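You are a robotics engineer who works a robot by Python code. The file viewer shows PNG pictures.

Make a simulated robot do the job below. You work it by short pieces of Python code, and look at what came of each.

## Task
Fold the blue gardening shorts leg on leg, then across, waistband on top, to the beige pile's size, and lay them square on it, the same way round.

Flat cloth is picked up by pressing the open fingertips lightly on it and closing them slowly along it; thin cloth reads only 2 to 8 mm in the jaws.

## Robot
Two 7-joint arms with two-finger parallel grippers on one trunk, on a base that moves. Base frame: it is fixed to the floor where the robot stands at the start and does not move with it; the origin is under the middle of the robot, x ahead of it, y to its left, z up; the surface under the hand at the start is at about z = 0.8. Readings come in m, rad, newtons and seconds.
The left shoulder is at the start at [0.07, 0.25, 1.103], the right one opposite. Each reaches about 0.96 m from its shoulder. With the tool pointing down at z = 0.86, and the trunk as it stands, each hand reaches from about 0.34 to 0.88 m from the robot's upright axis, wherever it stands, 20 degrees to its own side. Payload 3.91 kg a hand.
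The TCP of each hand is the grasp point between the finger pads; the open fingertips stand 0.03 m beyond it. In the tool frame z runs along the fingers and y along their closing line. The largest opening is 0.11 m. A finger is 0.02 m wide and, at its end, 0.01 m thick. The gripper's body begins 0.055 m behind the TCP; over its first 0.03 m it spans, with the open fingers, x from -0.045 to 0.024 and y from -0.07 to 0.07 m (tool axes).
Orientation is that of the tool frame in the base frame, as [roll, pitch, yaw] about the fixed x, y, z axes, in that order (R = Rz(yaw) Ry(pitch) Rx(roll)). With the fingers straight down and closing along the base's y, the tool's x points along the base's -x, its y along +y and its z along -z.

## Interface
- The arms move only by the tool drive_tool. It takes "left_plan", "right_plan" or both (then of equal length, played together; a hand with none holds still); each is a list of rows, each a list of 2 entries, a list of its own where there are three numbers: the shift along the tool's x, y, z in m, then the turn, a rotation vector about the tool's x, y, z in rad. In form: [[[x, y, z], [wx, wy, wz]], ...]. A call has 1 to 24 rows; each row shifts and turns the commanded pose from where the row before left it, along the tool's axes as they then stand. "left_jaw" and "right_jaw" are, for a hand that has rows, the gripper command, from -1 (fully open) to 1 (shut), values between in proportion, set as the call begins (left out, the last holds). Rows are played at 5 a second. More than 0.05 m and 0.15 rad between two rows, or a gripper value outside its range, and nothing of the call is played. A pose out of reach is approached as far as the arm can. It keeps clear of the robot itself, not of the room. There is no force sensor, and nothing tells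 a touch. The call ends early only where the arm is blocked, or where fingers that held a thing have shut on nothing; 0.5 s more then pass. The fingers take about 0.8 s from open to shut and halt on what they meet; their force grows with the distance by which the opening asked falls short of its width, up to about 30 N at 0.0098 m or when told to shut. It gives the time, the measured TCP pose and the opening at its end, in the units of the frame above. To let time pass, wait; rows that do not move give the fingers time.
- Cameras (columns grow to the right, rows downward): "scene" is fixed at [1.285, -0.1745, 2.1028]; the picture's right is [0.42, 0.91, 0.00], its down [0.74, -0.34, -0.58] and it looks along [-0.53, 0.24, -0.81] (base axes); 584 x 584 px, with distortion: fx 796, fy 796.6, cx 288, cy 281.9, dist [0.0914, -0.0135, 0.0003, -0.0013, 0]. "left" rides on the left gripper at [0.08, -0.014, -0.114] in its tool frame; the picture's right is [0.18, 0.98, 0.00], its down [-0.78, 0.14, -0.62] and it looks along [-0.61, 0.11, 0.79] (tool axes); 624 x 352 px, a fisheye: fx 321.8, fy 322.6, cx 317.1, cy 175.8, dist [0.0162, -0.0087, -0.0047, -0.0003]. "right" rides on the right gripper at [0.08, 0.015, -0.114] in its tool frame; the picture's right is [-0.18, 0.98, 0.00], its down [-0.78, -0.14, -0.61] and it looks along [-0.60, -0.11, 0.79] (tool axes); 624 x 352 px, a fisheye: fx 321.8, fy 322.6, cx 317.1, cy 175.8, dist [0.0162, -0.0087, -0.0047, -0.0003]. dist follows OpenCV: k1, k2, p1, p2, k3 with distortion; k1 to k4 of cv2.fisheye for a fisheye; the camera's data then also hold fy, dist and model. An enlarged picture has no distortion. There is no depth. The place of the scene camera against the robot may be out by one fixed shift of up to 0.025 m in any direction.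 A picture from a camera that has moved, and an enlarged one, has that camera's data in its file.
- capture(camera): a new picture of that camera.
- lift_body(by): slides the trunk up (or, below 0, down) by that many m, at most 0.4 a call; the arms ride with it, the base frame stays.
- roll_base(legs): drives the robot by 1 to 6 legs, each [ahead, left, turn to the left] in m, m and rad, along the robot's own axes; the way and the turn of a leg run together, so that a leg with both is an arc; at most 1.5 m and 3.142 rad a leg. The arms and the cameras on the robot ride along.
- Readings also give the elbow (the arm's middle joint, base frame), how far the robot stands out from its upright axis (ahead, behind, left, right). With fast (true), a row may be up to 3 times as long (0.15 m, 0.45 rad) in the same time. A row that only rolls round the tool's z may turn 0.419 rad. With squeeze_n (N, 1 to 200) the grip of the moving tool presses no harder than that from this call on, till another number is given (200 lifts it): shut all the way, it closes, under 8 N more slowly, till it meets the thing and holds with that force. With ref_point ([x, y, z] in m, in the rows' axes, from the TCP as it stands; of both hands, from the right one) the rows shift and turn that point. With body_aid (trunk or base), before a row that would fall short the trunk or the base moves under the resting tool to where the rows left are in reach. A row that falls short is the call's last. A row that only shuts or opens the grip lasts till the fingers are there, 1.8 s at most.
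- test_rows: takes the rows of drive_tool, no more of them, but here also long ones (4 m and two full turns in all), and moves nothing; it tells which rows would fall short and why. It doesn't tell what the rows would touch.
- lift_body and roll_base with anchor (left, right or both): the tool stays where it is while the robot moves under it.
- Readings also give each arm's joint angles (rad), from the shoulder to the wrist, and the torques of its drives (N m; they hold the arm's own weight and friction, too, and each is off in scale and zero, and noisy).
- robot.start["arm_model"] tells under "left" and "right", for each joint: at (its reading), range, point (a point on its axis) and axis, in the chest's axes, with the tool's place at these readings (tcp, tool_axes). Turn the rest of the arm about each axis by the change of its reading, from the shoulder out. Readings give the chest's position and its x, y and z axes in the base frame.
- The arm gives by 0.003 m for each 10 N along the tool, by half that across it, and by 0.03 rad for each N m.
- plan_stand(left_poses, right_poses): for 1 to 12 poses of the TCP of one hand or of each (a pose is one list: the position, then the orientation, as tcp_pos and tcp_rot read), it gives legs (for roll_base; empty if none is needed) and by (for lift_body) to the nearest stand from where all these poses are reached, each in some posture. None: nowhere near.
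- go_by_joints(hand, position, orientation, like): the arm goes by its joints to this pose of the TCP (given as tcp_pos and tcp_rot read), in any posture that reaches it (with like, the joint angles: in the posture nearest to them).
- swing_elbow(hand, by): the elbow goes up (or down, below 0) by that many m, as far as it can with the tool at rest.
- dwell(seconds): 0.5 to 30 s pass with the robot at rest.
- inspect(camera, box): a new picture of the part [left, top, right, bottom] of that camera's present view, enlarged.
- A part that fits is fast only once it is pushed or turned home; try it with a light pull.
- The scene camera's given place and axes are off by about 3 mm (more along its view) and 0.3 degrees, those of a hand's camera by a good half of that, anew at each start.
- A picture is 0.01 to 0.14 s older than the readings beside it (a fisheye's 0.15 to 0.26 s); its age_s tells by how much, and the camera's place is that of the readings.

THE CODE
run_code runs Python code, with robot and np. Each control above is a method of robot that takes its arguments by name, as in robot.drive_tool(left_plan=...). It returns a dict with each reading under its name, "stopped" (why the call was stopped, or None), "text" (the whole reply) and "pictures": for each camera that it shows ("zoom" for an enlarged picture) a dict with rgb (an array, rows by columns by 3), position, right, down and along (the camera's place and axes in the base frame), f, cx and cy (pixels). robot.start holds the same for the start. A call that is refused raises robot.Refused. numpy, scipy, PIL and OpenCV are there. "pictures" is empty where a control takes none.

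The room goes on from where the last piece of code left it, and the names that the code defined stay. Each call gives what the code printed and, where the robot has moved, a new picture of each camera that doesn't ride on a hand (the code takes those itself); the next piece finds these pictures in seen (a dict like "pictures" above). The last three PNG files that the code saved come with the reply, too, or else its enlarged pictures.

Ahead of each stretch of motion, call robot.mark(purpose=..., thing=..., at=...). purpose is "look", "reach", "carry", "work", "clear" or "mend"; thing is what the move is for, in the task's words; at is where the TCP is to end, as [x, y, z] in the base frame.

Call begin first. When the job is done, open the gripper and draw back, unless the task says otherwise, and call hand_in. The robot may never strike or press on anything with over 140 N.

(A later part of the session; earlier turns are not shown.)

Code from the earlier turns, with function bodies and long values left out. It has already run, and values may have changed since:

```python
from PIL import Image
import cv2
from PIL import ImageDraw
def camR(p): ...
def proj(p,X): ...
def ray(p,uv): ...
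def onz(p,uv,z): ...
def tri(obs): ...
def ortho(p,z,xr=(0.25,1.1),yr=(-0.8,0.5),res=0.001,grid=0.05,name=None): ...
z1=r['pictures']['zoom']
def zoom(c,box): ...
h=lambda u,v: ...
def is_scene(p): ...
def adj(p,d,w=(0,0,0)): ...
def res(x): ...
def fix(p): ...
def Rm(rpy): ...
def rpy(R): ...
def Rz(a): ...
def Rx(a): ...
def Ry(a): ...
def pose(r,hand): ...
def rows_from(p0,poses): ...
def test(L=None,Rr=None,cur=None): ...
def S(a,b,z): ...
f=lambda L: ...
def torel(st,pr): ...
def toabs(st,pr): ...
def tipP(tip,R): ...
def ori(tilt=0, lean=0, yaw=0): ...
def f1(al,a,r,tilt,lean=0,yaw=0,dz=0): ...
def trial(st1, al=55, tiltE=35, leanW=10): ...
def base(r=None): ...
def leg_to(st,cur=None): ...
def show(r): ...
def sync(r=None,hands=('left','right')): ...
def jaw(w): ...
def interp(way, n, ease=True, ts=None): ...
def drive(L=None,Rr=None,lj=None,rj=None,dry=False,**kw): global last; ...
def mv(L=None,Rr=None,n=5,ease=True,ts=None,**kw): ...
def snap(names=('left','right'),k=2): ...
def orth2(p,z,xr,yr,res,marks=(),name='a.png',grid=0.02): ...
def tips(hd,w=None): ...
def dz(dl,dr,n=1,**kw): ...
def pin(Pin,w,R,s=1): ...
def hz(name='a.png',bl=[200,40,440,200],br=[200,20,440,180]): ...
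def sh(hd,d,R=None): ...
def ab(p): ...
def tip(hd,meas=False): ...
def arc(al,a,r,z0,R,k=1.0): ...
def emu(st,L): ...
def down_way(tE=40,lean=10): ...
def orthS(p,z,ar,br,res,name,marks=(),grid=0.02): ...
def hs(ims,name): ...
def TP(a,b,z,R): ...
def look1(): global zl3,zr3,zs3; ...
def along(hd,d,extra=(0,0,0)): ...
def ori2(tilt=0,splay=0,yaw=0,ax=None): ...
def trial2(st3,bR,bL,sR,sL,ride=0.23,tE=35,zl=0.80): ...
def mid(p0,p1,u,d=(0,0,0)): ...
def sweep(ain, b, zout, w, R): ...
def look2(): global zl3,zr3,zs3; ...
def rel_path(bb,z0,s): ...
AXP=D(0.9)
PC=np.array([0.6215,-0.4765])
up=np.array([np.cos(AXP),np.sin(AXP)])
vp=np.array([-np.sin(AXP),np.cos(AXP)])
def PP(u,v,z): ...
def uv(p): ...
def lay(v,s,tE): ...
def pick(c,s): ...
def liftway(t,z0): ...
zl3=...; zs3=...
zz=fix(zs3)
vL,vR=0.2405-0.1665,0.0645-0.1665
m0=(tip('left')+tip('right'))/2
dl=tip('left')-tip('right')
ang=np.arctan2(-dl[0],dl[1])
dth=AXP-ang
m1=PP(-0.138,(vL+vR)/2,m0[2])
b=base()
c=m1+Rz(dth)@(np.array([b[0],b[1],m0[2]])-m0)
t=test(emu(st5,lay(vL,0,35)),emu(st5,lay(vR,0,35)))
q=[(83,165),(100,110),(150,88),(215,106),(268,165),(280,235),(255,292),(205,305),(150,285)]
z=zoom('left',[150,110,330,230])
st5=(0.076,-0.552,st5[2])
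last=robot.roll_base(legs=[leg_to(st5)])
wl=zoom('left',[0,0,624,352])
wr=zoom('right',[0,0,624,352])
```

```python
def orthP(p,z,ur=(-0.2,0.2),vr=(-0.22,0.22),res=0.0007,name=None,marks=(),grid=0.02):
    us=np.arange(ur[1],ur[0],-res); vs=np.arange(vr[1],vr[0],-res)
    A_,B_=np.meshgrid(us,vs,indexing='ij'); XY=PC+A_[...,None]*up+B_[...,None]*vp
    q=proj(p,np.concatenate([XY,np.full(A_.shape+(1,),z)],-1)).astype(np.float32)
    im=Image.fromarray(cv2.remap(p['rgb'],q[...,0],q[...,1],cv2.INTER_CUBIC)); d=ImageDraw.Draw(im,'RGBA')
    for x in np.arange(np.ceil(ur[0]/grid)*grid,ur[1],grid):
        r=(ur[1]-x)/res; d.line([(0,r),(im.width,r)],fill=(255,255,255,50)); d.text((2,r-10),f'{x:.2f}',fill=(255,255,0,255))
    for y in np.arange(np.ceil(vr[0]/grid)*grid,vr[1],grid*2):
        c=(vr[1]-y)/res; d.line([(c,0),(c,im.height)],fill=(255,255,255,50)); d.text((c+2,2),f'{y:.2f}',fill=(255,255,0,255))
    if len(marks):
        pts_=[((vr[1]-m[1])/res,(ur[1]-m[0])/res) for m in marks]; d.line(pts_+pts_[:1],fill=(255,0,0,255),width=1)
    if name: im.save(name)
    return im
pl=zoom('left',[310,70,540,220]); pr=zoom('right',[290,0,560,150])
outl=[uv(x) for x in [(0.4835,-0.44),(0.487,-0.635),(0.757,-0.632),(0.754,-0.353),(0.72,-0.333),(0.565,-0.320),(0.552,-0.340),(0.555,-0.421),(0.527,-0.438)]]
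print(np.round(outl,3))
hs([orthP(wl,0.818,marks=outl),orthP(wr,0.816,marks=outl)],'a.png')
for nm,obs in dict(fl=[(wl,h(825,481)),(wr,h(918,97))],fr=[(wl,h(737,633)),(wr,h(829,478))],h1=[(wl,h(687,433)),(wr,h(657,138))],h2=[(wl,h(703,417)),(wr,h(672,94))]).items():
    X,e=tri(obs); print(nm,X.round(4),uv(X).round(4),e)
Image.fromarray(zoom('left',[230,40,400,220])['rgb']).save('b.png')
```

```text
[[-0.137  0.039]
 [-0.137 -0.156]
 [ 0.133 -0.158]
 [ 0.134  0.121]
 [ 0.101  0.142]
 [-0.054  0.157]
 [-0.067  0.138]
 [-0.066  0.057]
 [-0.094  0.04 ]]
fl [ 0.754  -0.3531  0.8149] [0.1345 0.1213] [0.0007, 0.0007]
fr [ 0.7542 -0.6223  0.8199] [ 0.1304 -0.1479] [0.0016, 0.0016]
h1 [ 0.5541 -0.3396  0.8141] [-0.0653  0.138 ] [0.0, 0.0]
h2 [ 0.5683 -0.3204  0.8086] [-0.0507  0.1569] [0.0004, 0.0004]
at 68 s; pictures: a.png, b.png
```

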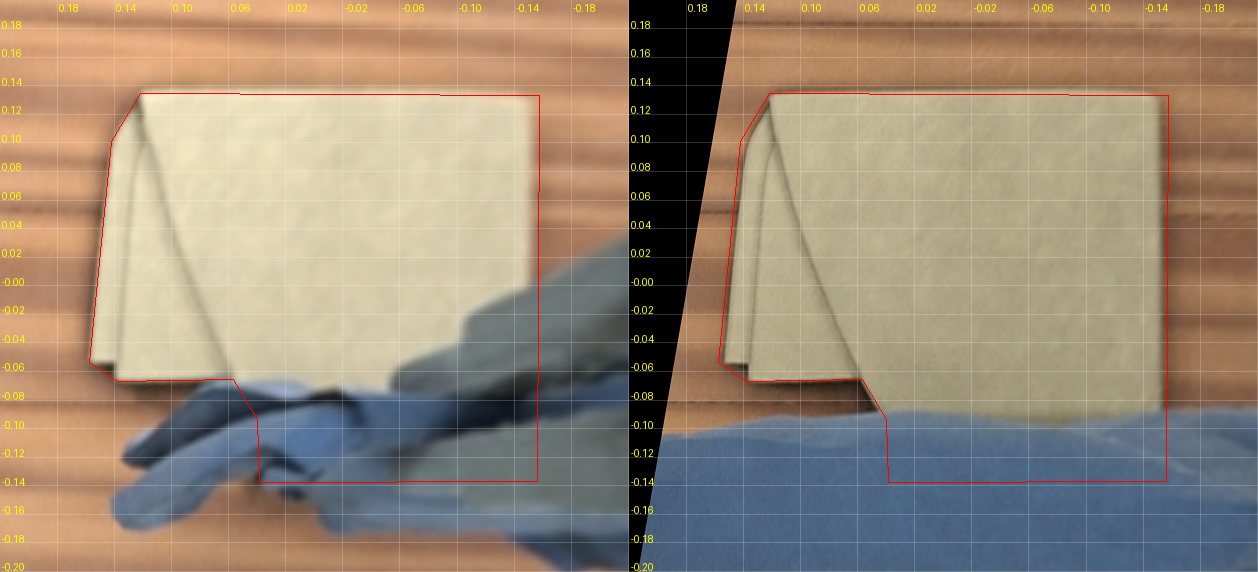

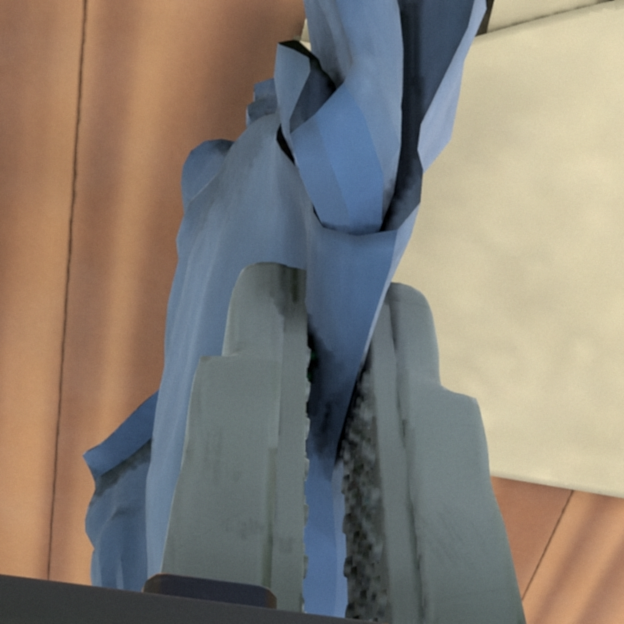

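```python
zz=fix(zs3)
print('hem',tri([(zz,h(841,318)),(zl3,(335,189))]),tri([(zz,h(841,318)),(zl3,(307,176))]))
print('waist',tri([(zz,h(628,440)),(zl3,(289,293))]))
s1=zoom('scene',[0,310,100,410]); l1=zoom('left',[250,10,400,160])
Image.fromarray(s1['rgb']).resize((1168,1168),Image.LANCZOS).save('a.png'); Image.fromarray(l1['rgb']).resize((1248,1248),Image.LANCZOS).save('b.png')
```

```text
hem (array([0.22311267, 0.31052621, 0.8885422 ]), [0.0057, 0.0057]) (array([0.19358771, 0.31849041, 0.8584986 ]), [0.0112, 0.0112])
waist (array([0.2032079 , 0.18947371, 0.85561918]), [0.0255, 0.0255])
at 68 s; pictures: a.png, b.png
```

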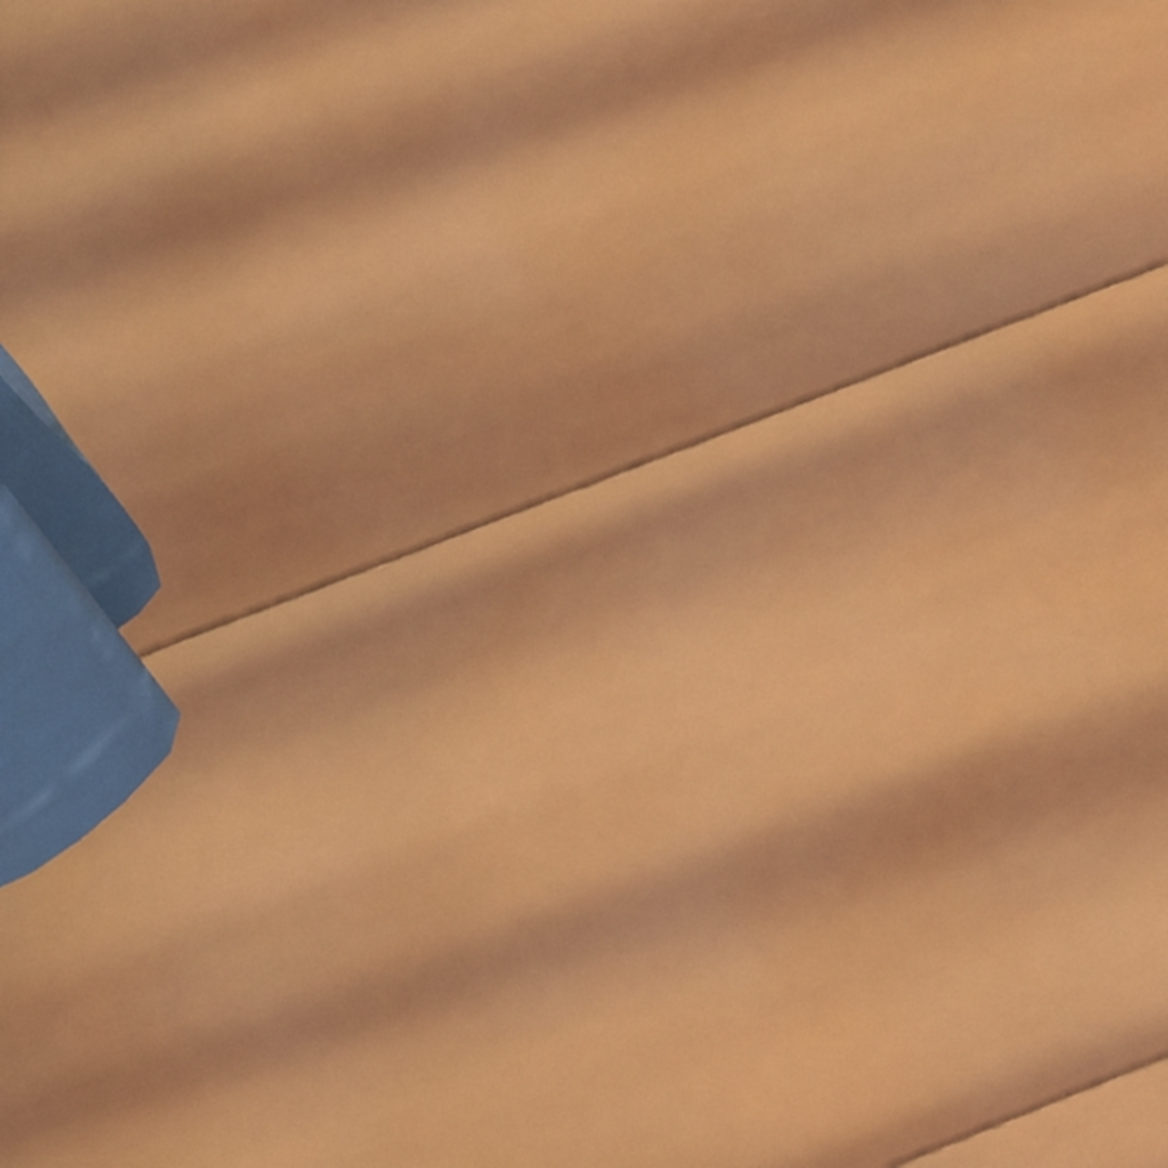

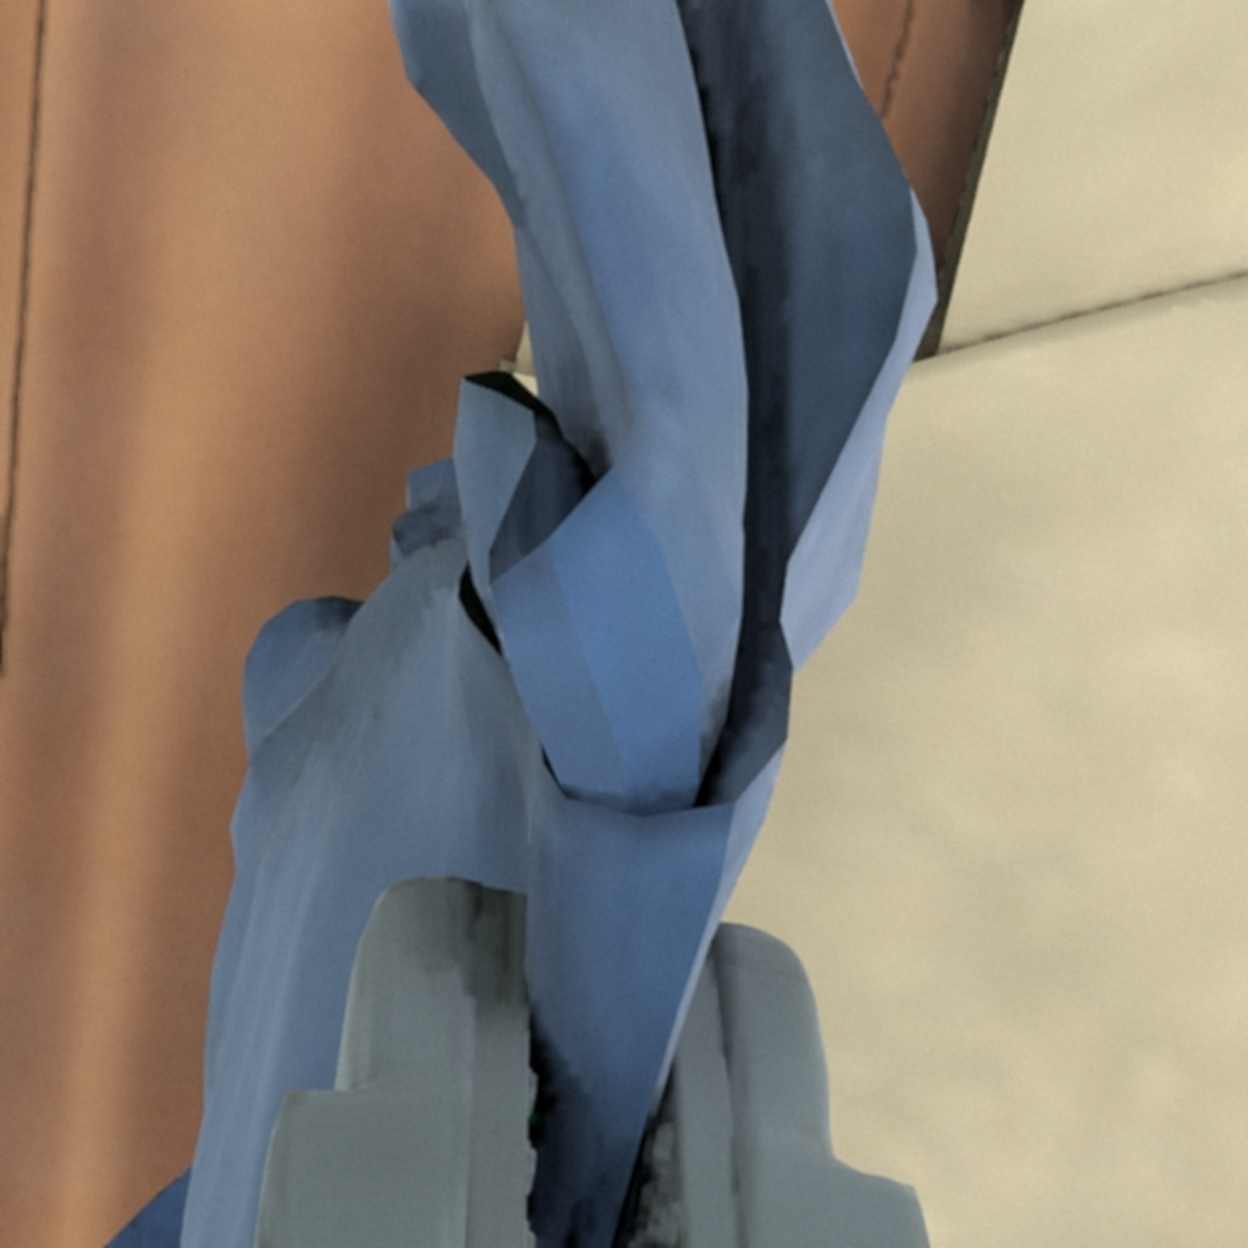

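```python
vL,vR=0.0775,-0.0988; ZPL,ZPR=0.821,0.817
def layway(v,zp):
    return [tipP(PP(-0.117,v,zp+0.243),ori2(-3,0,ax=AXP)),tipP(PP(-0.012,v,zp+0.132),ori2(-15,0,ax=AXP)),tipP(PP(0.055,v,zp+0.064),ori2(-25,0,ax=AXP)),tipP(PP(0.094,v,zp+0.028),ori2(-31,0,ax=AXP))]
Lw=layway(vL,ZPL); Rw=layway(vR,ZPR)
t=mv(Lw,Rw,n=16,dry=True); print(t)
def look3():
    global wl,wr,s1
    wl=zoom('left',[0,0,624,352]); wr=zoom('right',[0,0,624,352]); s1=zoom('scene',[0,380,200,584])
    hs([wl['rgb'],wr['rgb']],'a.png'); Image.fromarray(s1['rgb']).resize((1168,1168),Image.LANCZOS).save('b.png')
    hs([orthP(wl,0.832,marks=outl),orthP(wr,0.828,marks=outl)],'c.png')
outl=[np.array(x) for x in [(-0.137,0.039),(-0.137,-0.151),(0.134,-0.151),(0.134,0.121),(0.101,0.142),(-0.052,0.157),(-0.066,0.138),(-0.066,0.057),(-0.094,0.04)]]
if 'every row' in t:
    mv(Lw,Rw,n=16); look3()
```

```text
every row is in reach
t 71.4 stopped None base [0.0834, -0.5588, 0.049] chest z 1.105
  left [ 0.7308 -0.3984  0.8749] [-2.601  0.     1.586] w 0.0074 q [1.545, 0.305, -1.712, 1.011, 1.967, -1.85, -0.873] tau [28.29, -0.09, 8.58, -0.17, 0.25, -0.28, -0.21] elb [0.521, -0.189, 1.0931]
  right [ 0.7338 -0.5734  0.8701] [-2.597 -0.004  1.587] w 0.0076 q [1.525, 0.141, -1.695, 0.911, -1.136, 1.813, -0.75] tau [33.62, 2.93, 7.69, -0.18, 0.21, 0.59, 0.15] elb [0.5601, -0.826, 1.0849]
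  err left [ 1.1 -1.1  0.2] [ 0.   -0.03 -0.03]
  err right [ 1.3  0.2 -0.6] [0.23 0.21 0.03]
at 71 s; pictures: scene, a.png, b.png, c.png
```

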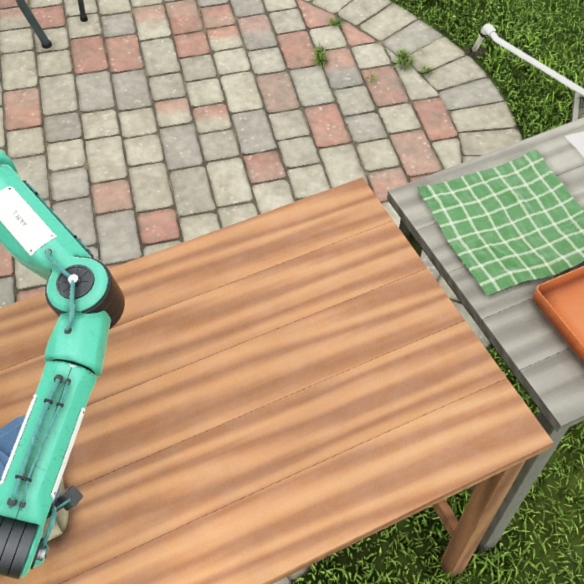

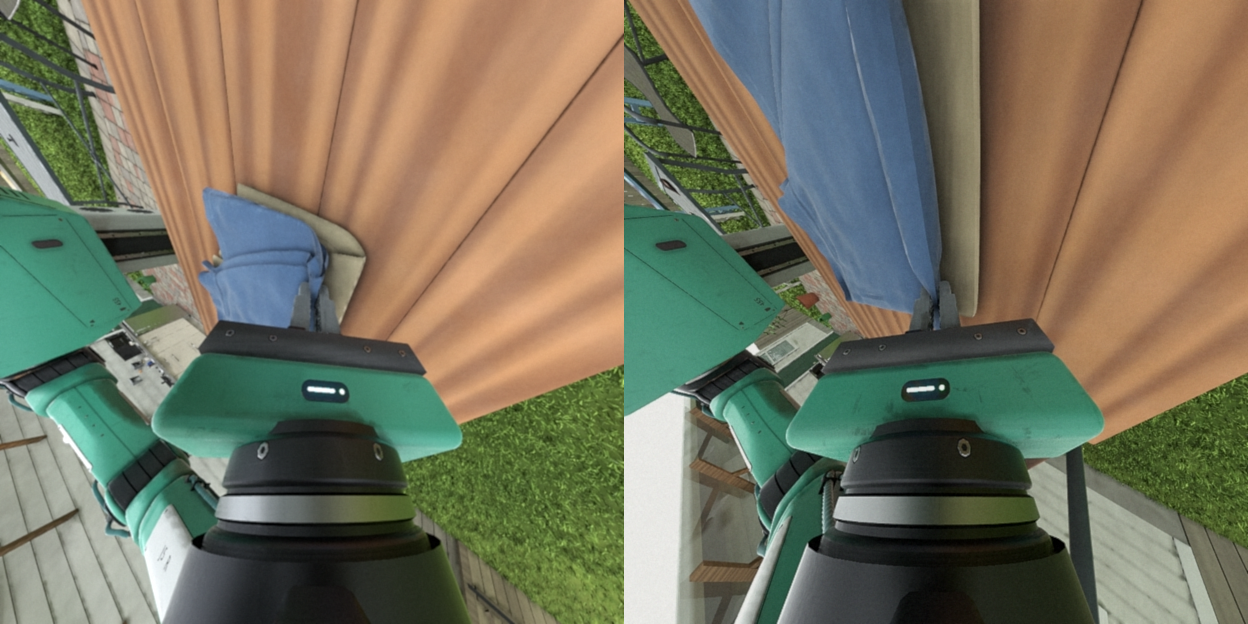

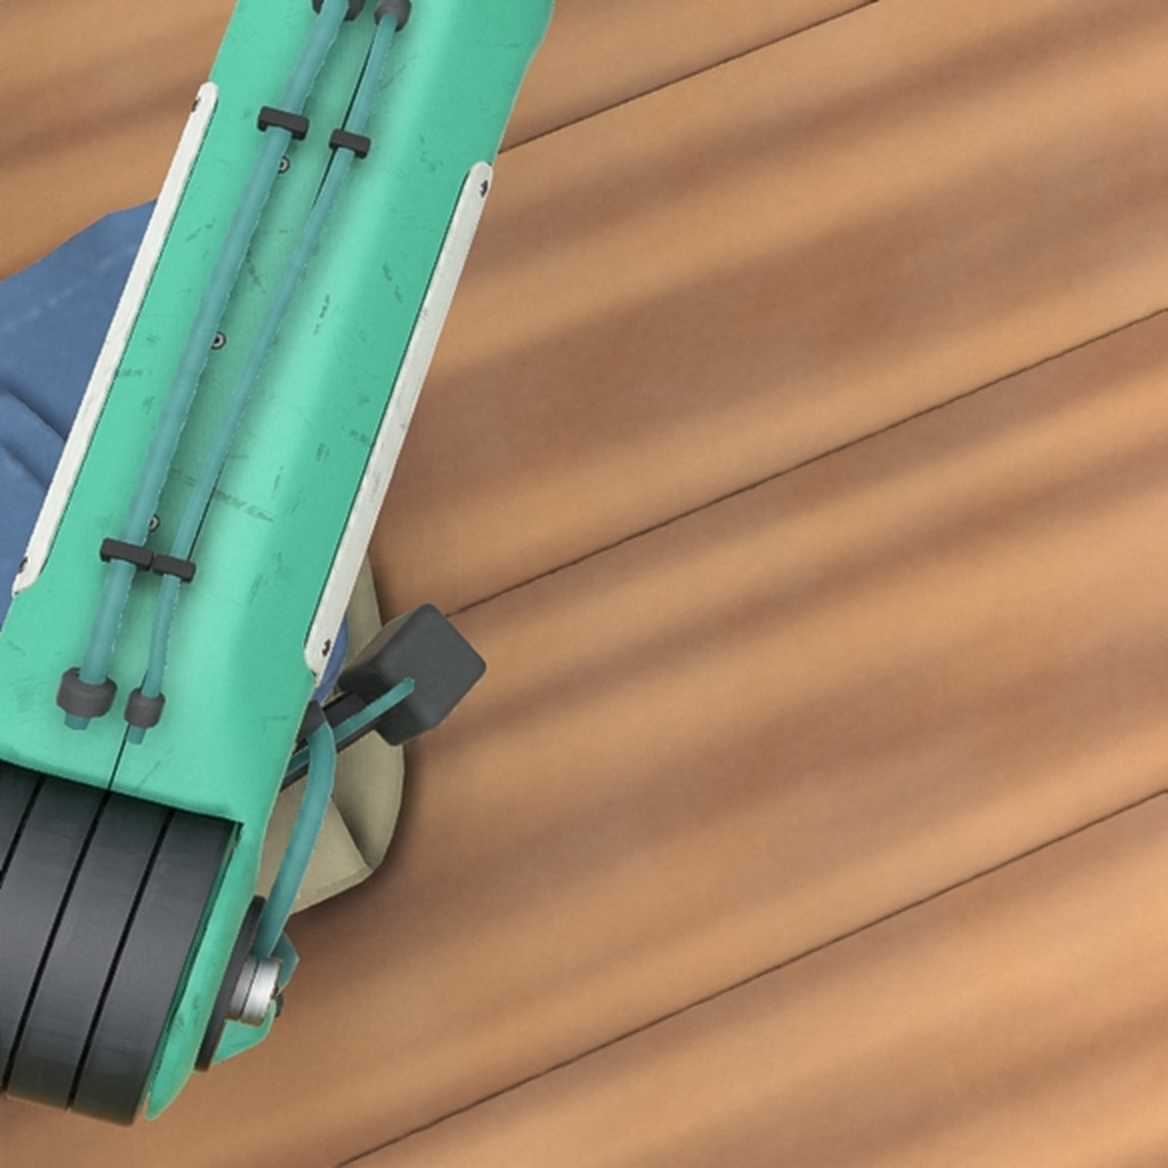

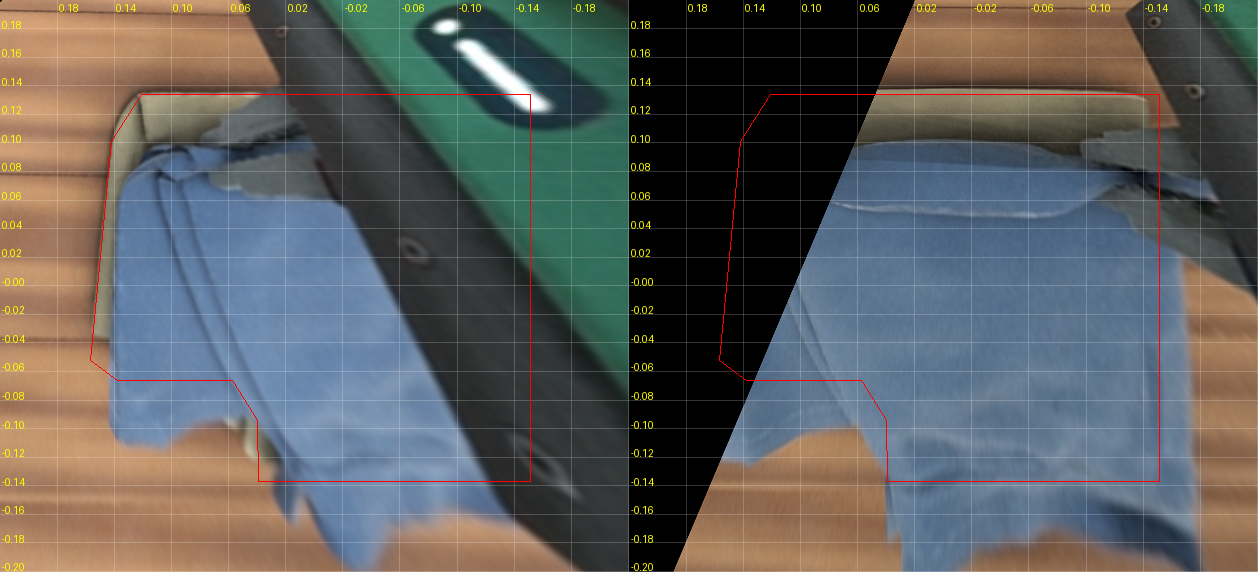

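```python
la=zoom('left',[60,0,340,200]); ra=zoom('right',[0,0,330,200])
Image.fromarray(la['rgb']).resize((1248,1248),Image.LANCZOS).save('a.png'); Image.fromarray(ra['rgb']).resize((1248,1248),Image.LANCZOS).save('b.png')
print([uv(x).round(3) for x in onz(fix(s1),[h(110,215),h(0,280)],0.828)])
lb=zoom('left',[70,70,190,190]); rb=zoom('right',[10,20,190,200]); hs([lb['rgb'],rb['rgb']],'c.png')
```

```text
[array([-0.092,  0.11 ]), array([-0.085,  0.074])]
at 71 s; pictures: a.png, b.png, c.png
```

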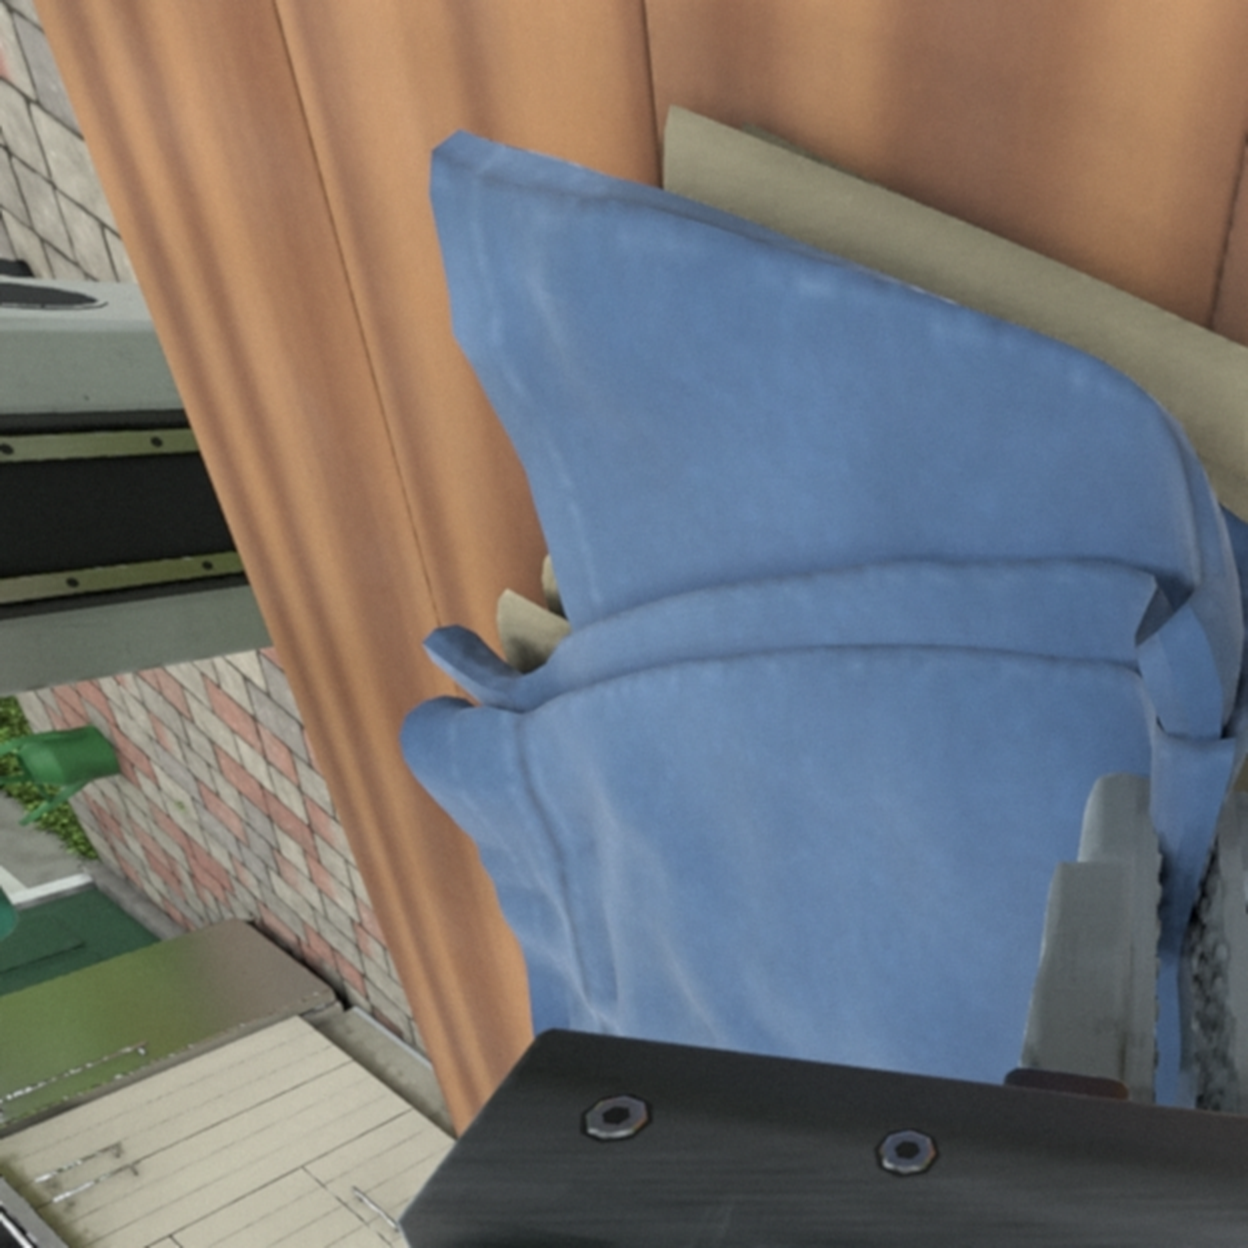

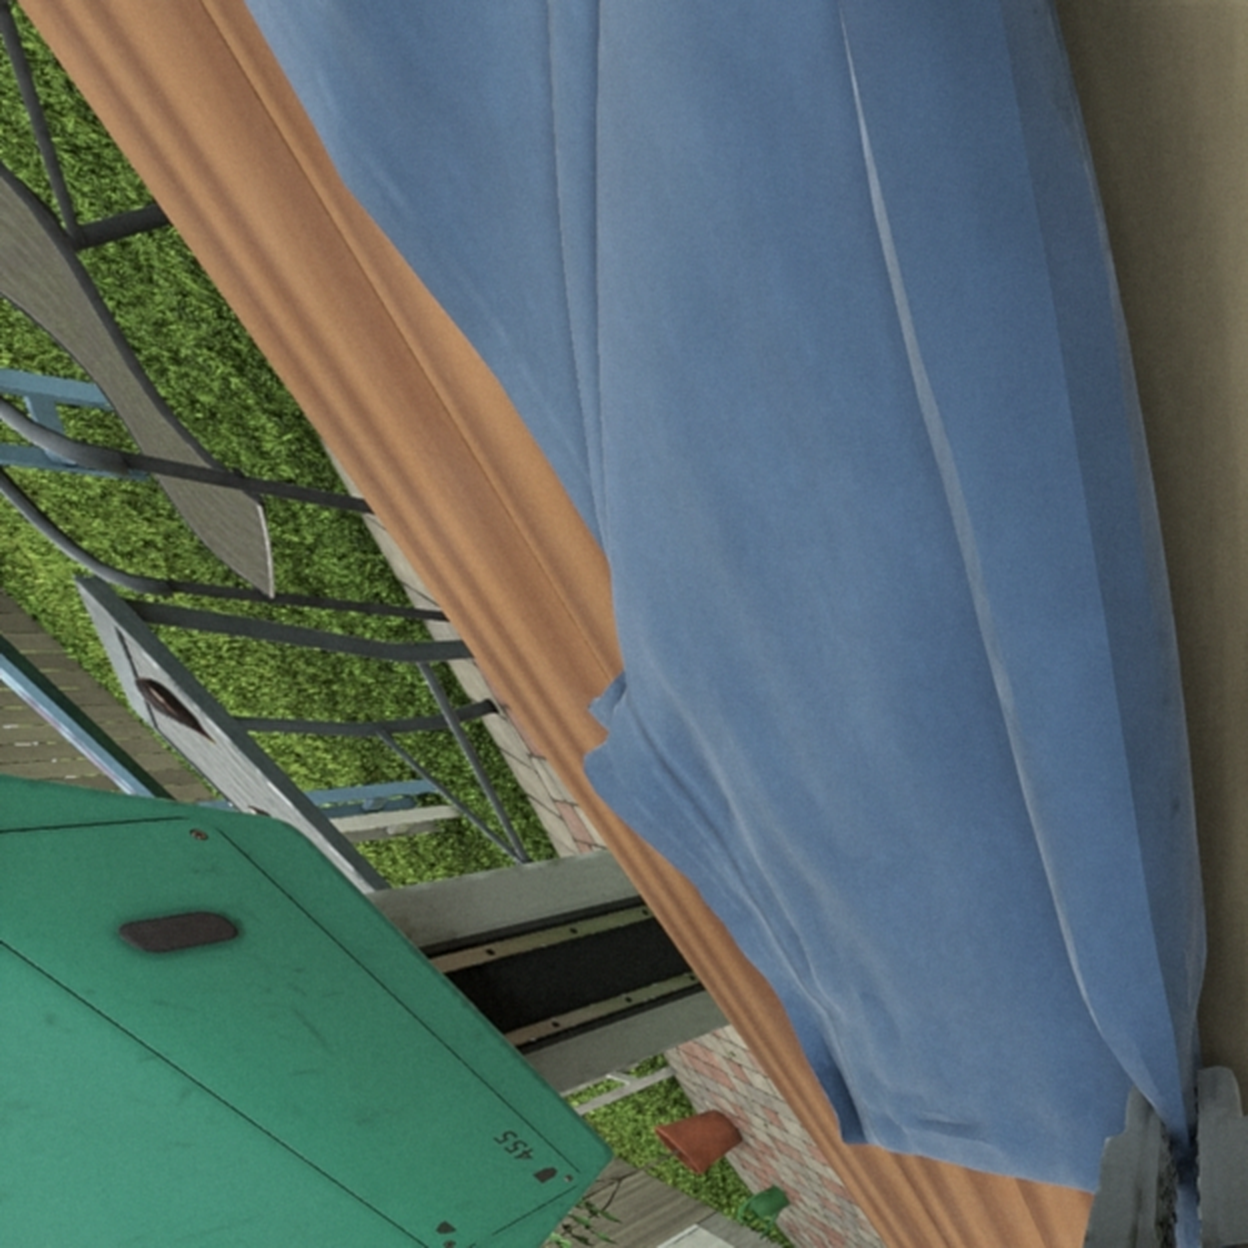

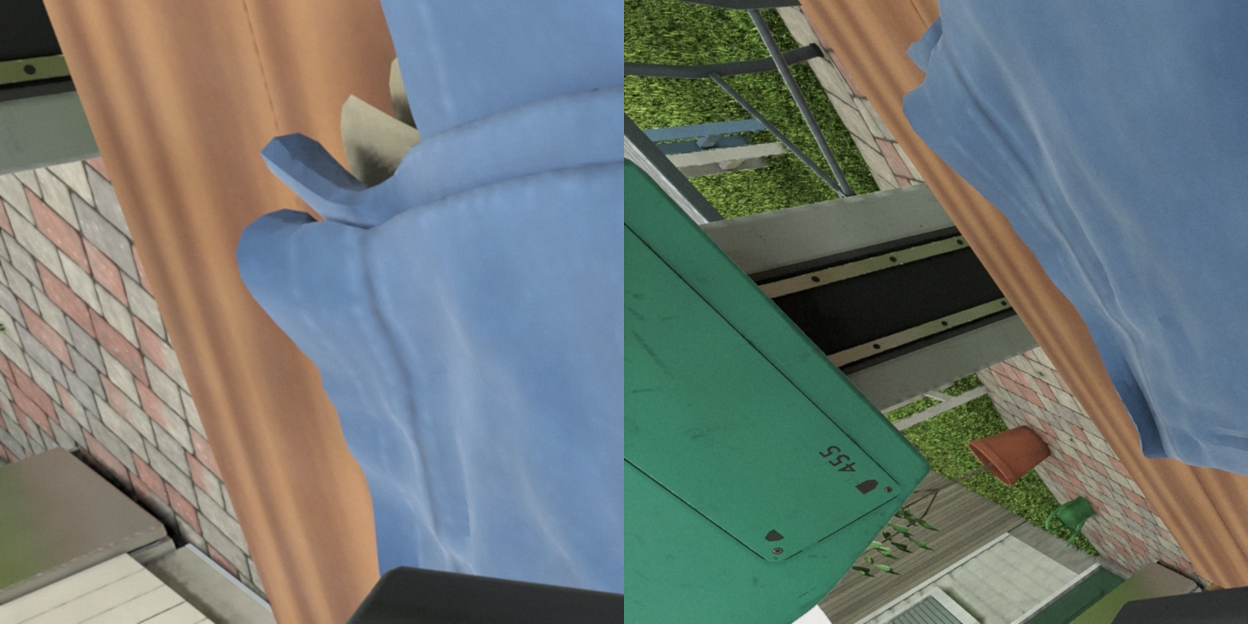

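```python
for nm,obs in dict(w_in=[(lb,(264,152)),(rb,(907-624,52))],w_top=[(lb,(240,250)),(rb,(904-624,98))],hem=[(la,h(452,330)),(wr,None)]).items():
    if obs[1][1] is None: continue
    X,e=tri(obs); print(nm,uv(X).round(4),X[2].round(4),e)
for z in (0.83,0.84,0.85):
    print(z,'right waist corner',uv(onz(ra,[h(843,1141)],z)[0]).round(3),'right edge',uv(onz(ra,[h(1090,1190)],z)[0]).round(3),'hem corner',uv(onz(la,[h(445,135)],z)[0]).round(3))
print(uv(tip('left',True)),uv(tip('right',True)))
```

```text
w_in [-0.1317  0.0316] 0.8458 [0.001, 0.001]
w_top [-0.1166  0.0164] 0.8626 [0.0023, 0.0023]
0.83 right waist corner [-0.203 -0.18 ] right edge [ 0.021 -0.164] hem corner [-0.104  0.142]
0.84 right waist corner [-0.174 -0.167] right edge [ 0.034 -0.153] hem corner [-0.087  0.143]
0.85 right waist corner [-0.145 -0.155] right edge [ 0.046 -0.142] hem corner [-0.069  0.144]
[0.09507393 0.07638134] [ 0.09522197 -0.09855704]
at 71 s; pictures: none, as the robot has not moved
```

```python
vL2,vR2=vL+0.007,vR+0.007
Lw=[tipP(PP(0.104,vL2,ZPL+0.023),ori2(-31,0,ax=AXP))]; Rw=[tipP(PP(0.103,vR2,ZPR+0.023),ori2(-31,0,ax=AXP))]
def relway(u,v,zp):
    return [tipP(PP(u,v,zp+0.024),ori2(-31,0,ax=AXP)),tipP(PP(u+0.002,v,zp+0.025),ori2(-31,0,ax=AXP)),tipP(PP(u+0.008,v,zp+0.029),ori2(-30,0,ax=AXP)),tipP(PP(u+0.022,v,zp+0.042),ori2(-26,0,ax=AXP)),tipP(PP(u+0.038,v,zp+0.062),ori2(-20,0,ax=AXP)),tipP(PP(u+0.046,v,zp+0.088),ori2(-13,0,ax=AXP)),tipP(PP(u+0.044,v,zp+0.118),ori2(-6,0,ax=AXP)),tipP(PP(u+0.035,v,zp+0.148),ori2(0,0,ax=AXP)),tipP(PP(u+0.028,v,zp+0.168),ori2(3,0,ax=AXP))]
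L2=relway(0.104,vL2,ZPL); R2=relway(0.103,vR2,ZPR)
t=drive(Lw+L2,Rw+R2,dry=True); print(t)
if 'every row' in t:
    mv(Lw,Rw,n=2)
    robot.mark(purpose='clear',thing='folded blue gardening shorts',at=list(map(float,L2[-1][0])))
    drive(L2,R2,lj=jaw(0.04),rj=jaw(0.04)); look3()
```

```text
every row is in reach
t 72.3 stopped None base [0.0834, -0.5588, 0.049] chest z 1.1051
  left [ 0.7399 -0.392   0.8706] [-2.601  0.     1.586] w 0.0074 q [1.545, 0.291, -1.731, 0.956, 1.969, -1.85, -0.916] tau [27.16, 0.41, 8.63, -0.94, -0.13, -0.16, -0.21] elb [0.5229, -0.1951, 1.0918]
  right [ 0.7416 -0.5673  0.8661] [-2.600e+00 -2.000e-03  1.587e+00] w 0.0076 q [1.518, 0.103, -1.7, 0.841, -1.143, 1.82, -0.784] tau [33.27, 2.37, 6.9, 0.29, 0.29, 0.51, 0.1] elb [0.56, -0.8109, 1.0821]
  err left [ 0.3 -1.9  0.9] [ 0.   -0.03 -0.03]
  err right [ 0.2 -0.9  0.4] [0.11 0.03 0.03]
t 74.7 stopped None base [0.0834, -0.5588, 0.049] chest z 1.105
  left [ 0.7513 -0.3912  1.019 ] [ 3.088e+00 -2.000e-03  1.589e+00] w 0.0403 q [1.829, 0.489, -1.695, 1.415, 1.747, -1.569, -0.682] tau [25.0, -1.47, 10.47, -1.55, 0.05, 0.32, -0.27] elb [0.4819, -0.122, 1.1949]
  right [ 0.7539 -0.5672  1.0144] [ 3.093 -0.005  1.59 ] w 0.0396 q [1.812, 0.284, -1.679, 1.318, -1.381, 1.559, -0.524] tau [31.36, 2.34, 9.28, -0.9, 0.1, 0.32, 0.15] elb [0.543, -0.884, 1.196]
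  err left [ 0.7 -1.2  0. ] [ 0.12 -0.07  0.14]
  err right [ 1.5 -0.9 -0.6] [0.28 0.22 0.2 ]
at 75 s; pictures: scene, a.png, b.png, c.png
```

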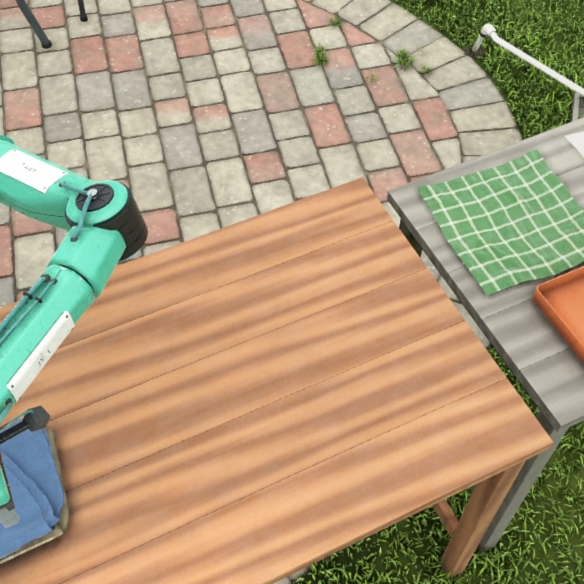

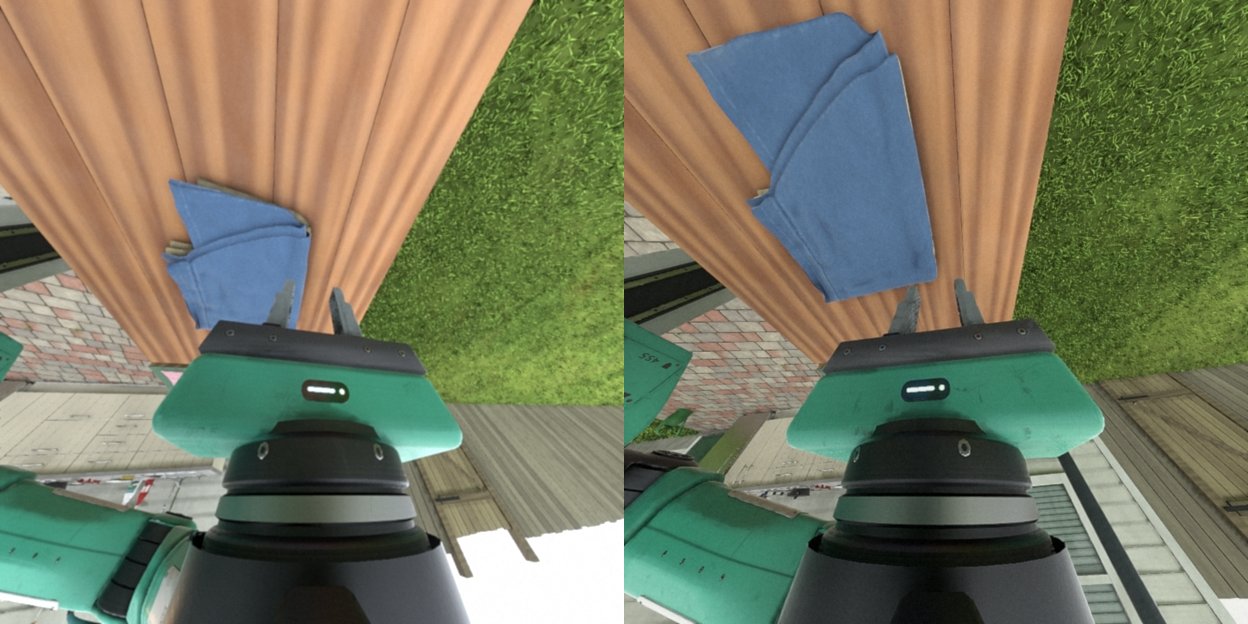

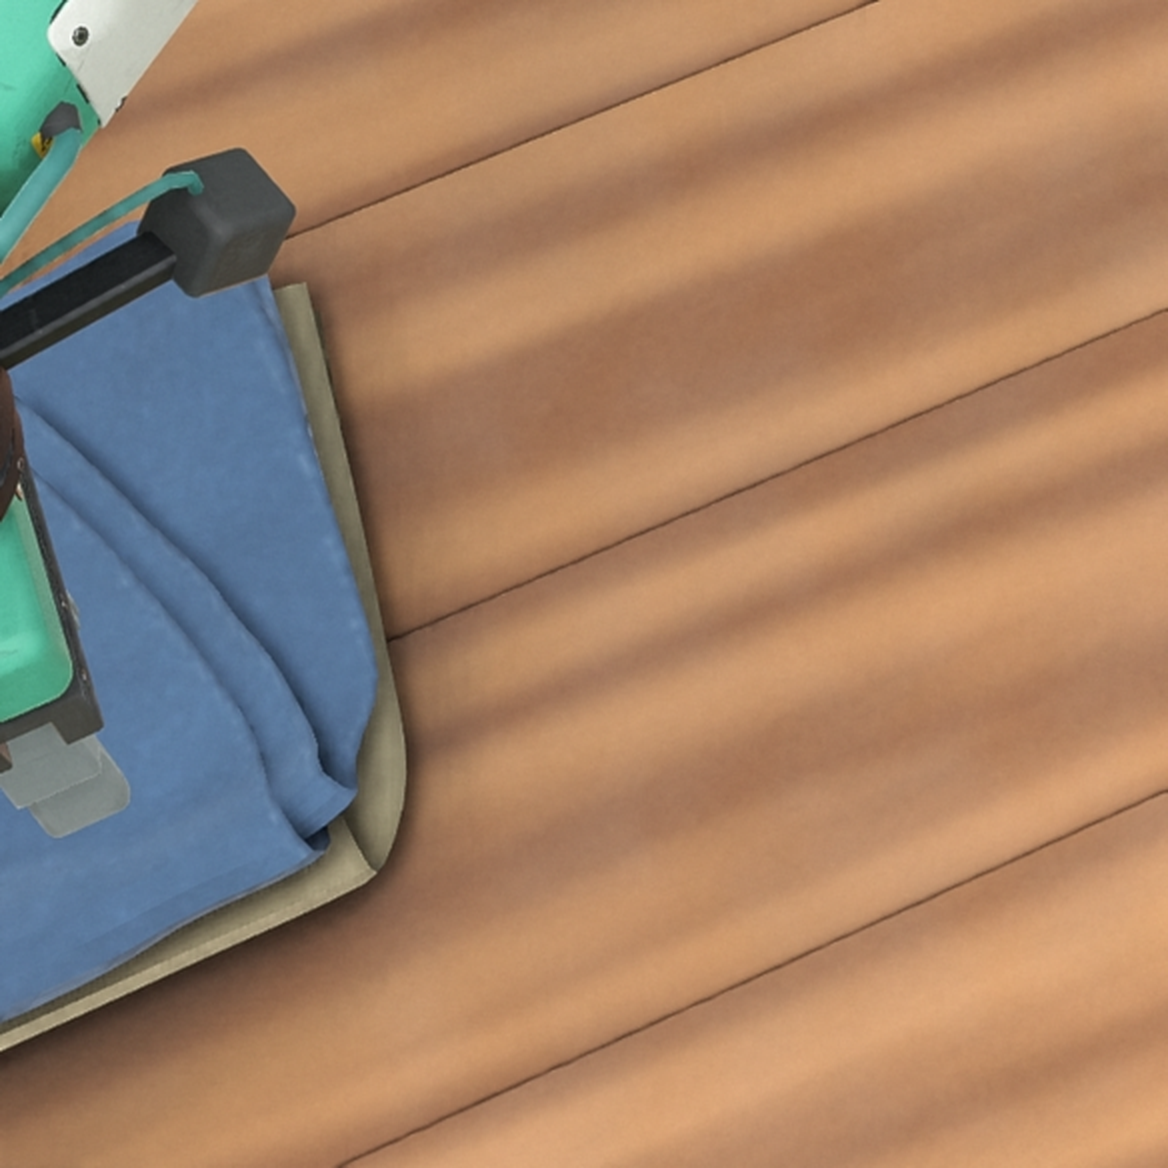

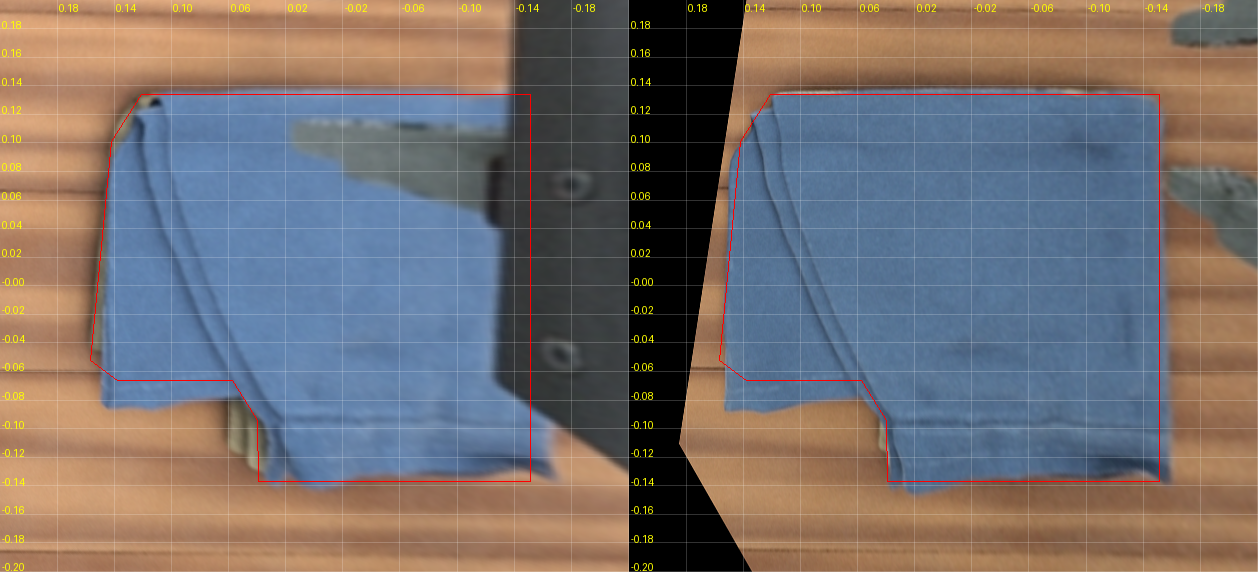

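```python
la=zoom('left',[70,0,330,200]); ra=zoom('right',[0,0,320,190])
Image.fromarray(la['rgb']).resize((1248,1248),Image.LANCZOS).save('a.png'); Image.fromarray(ra['rgb']).resize((1248,1248),Image.LANCZOS).save('b.png')
for nm,obs in dict(hem=[(wl,(169,181)),(wr,(687-624,55))],fold=[(wl,(309,236)),(wr,(897-624,54))],waist=[(wl,(163,255)),(wr,(747-624,201))],waistR=[(wl,(198,330)),(wr,(827-624,302))]).items():
    X,e=tri(obs); print(nm,uv(X).round(4),X[2].round(4),e)
print('pile hem corner now',uv(onz(fix(s1),[h(305,283)],0.806)[0]).round(4),'before',uv(onz(fix(z1),[(187,72)],0.806)[0]).round(4))
print('pile fold corner now',uv(onz(fix(s1),[h(376,874)],0.812)[0]).round(4),'before',uv(onz(fix(z1),[(228,447)],0.812)[0]).round(4))
orthP(wr,0.838,marks=outl,res=0.0005,name='c.png');
```

```text
hem [-0.078   0.1467] 0.8396 [0.0007, 0.0007]
fold [0.133  0.1114] 0.8448 [0.0018, 0.0018]
waist [-0.1274  0.0344] 0.8414 [0.0008, 0.0008]
waistR [-0.1093 -0.1448] 0.8562 [0.0007, 0.0007]
pile hem corner now [-0.0561  0.1555] before [-0.0555  0.1555]
pile fold corner now [0.1336 0.1232] before [0.1327 0.1217]
at 75 s; pictures: a.png, b.png, c.png
```

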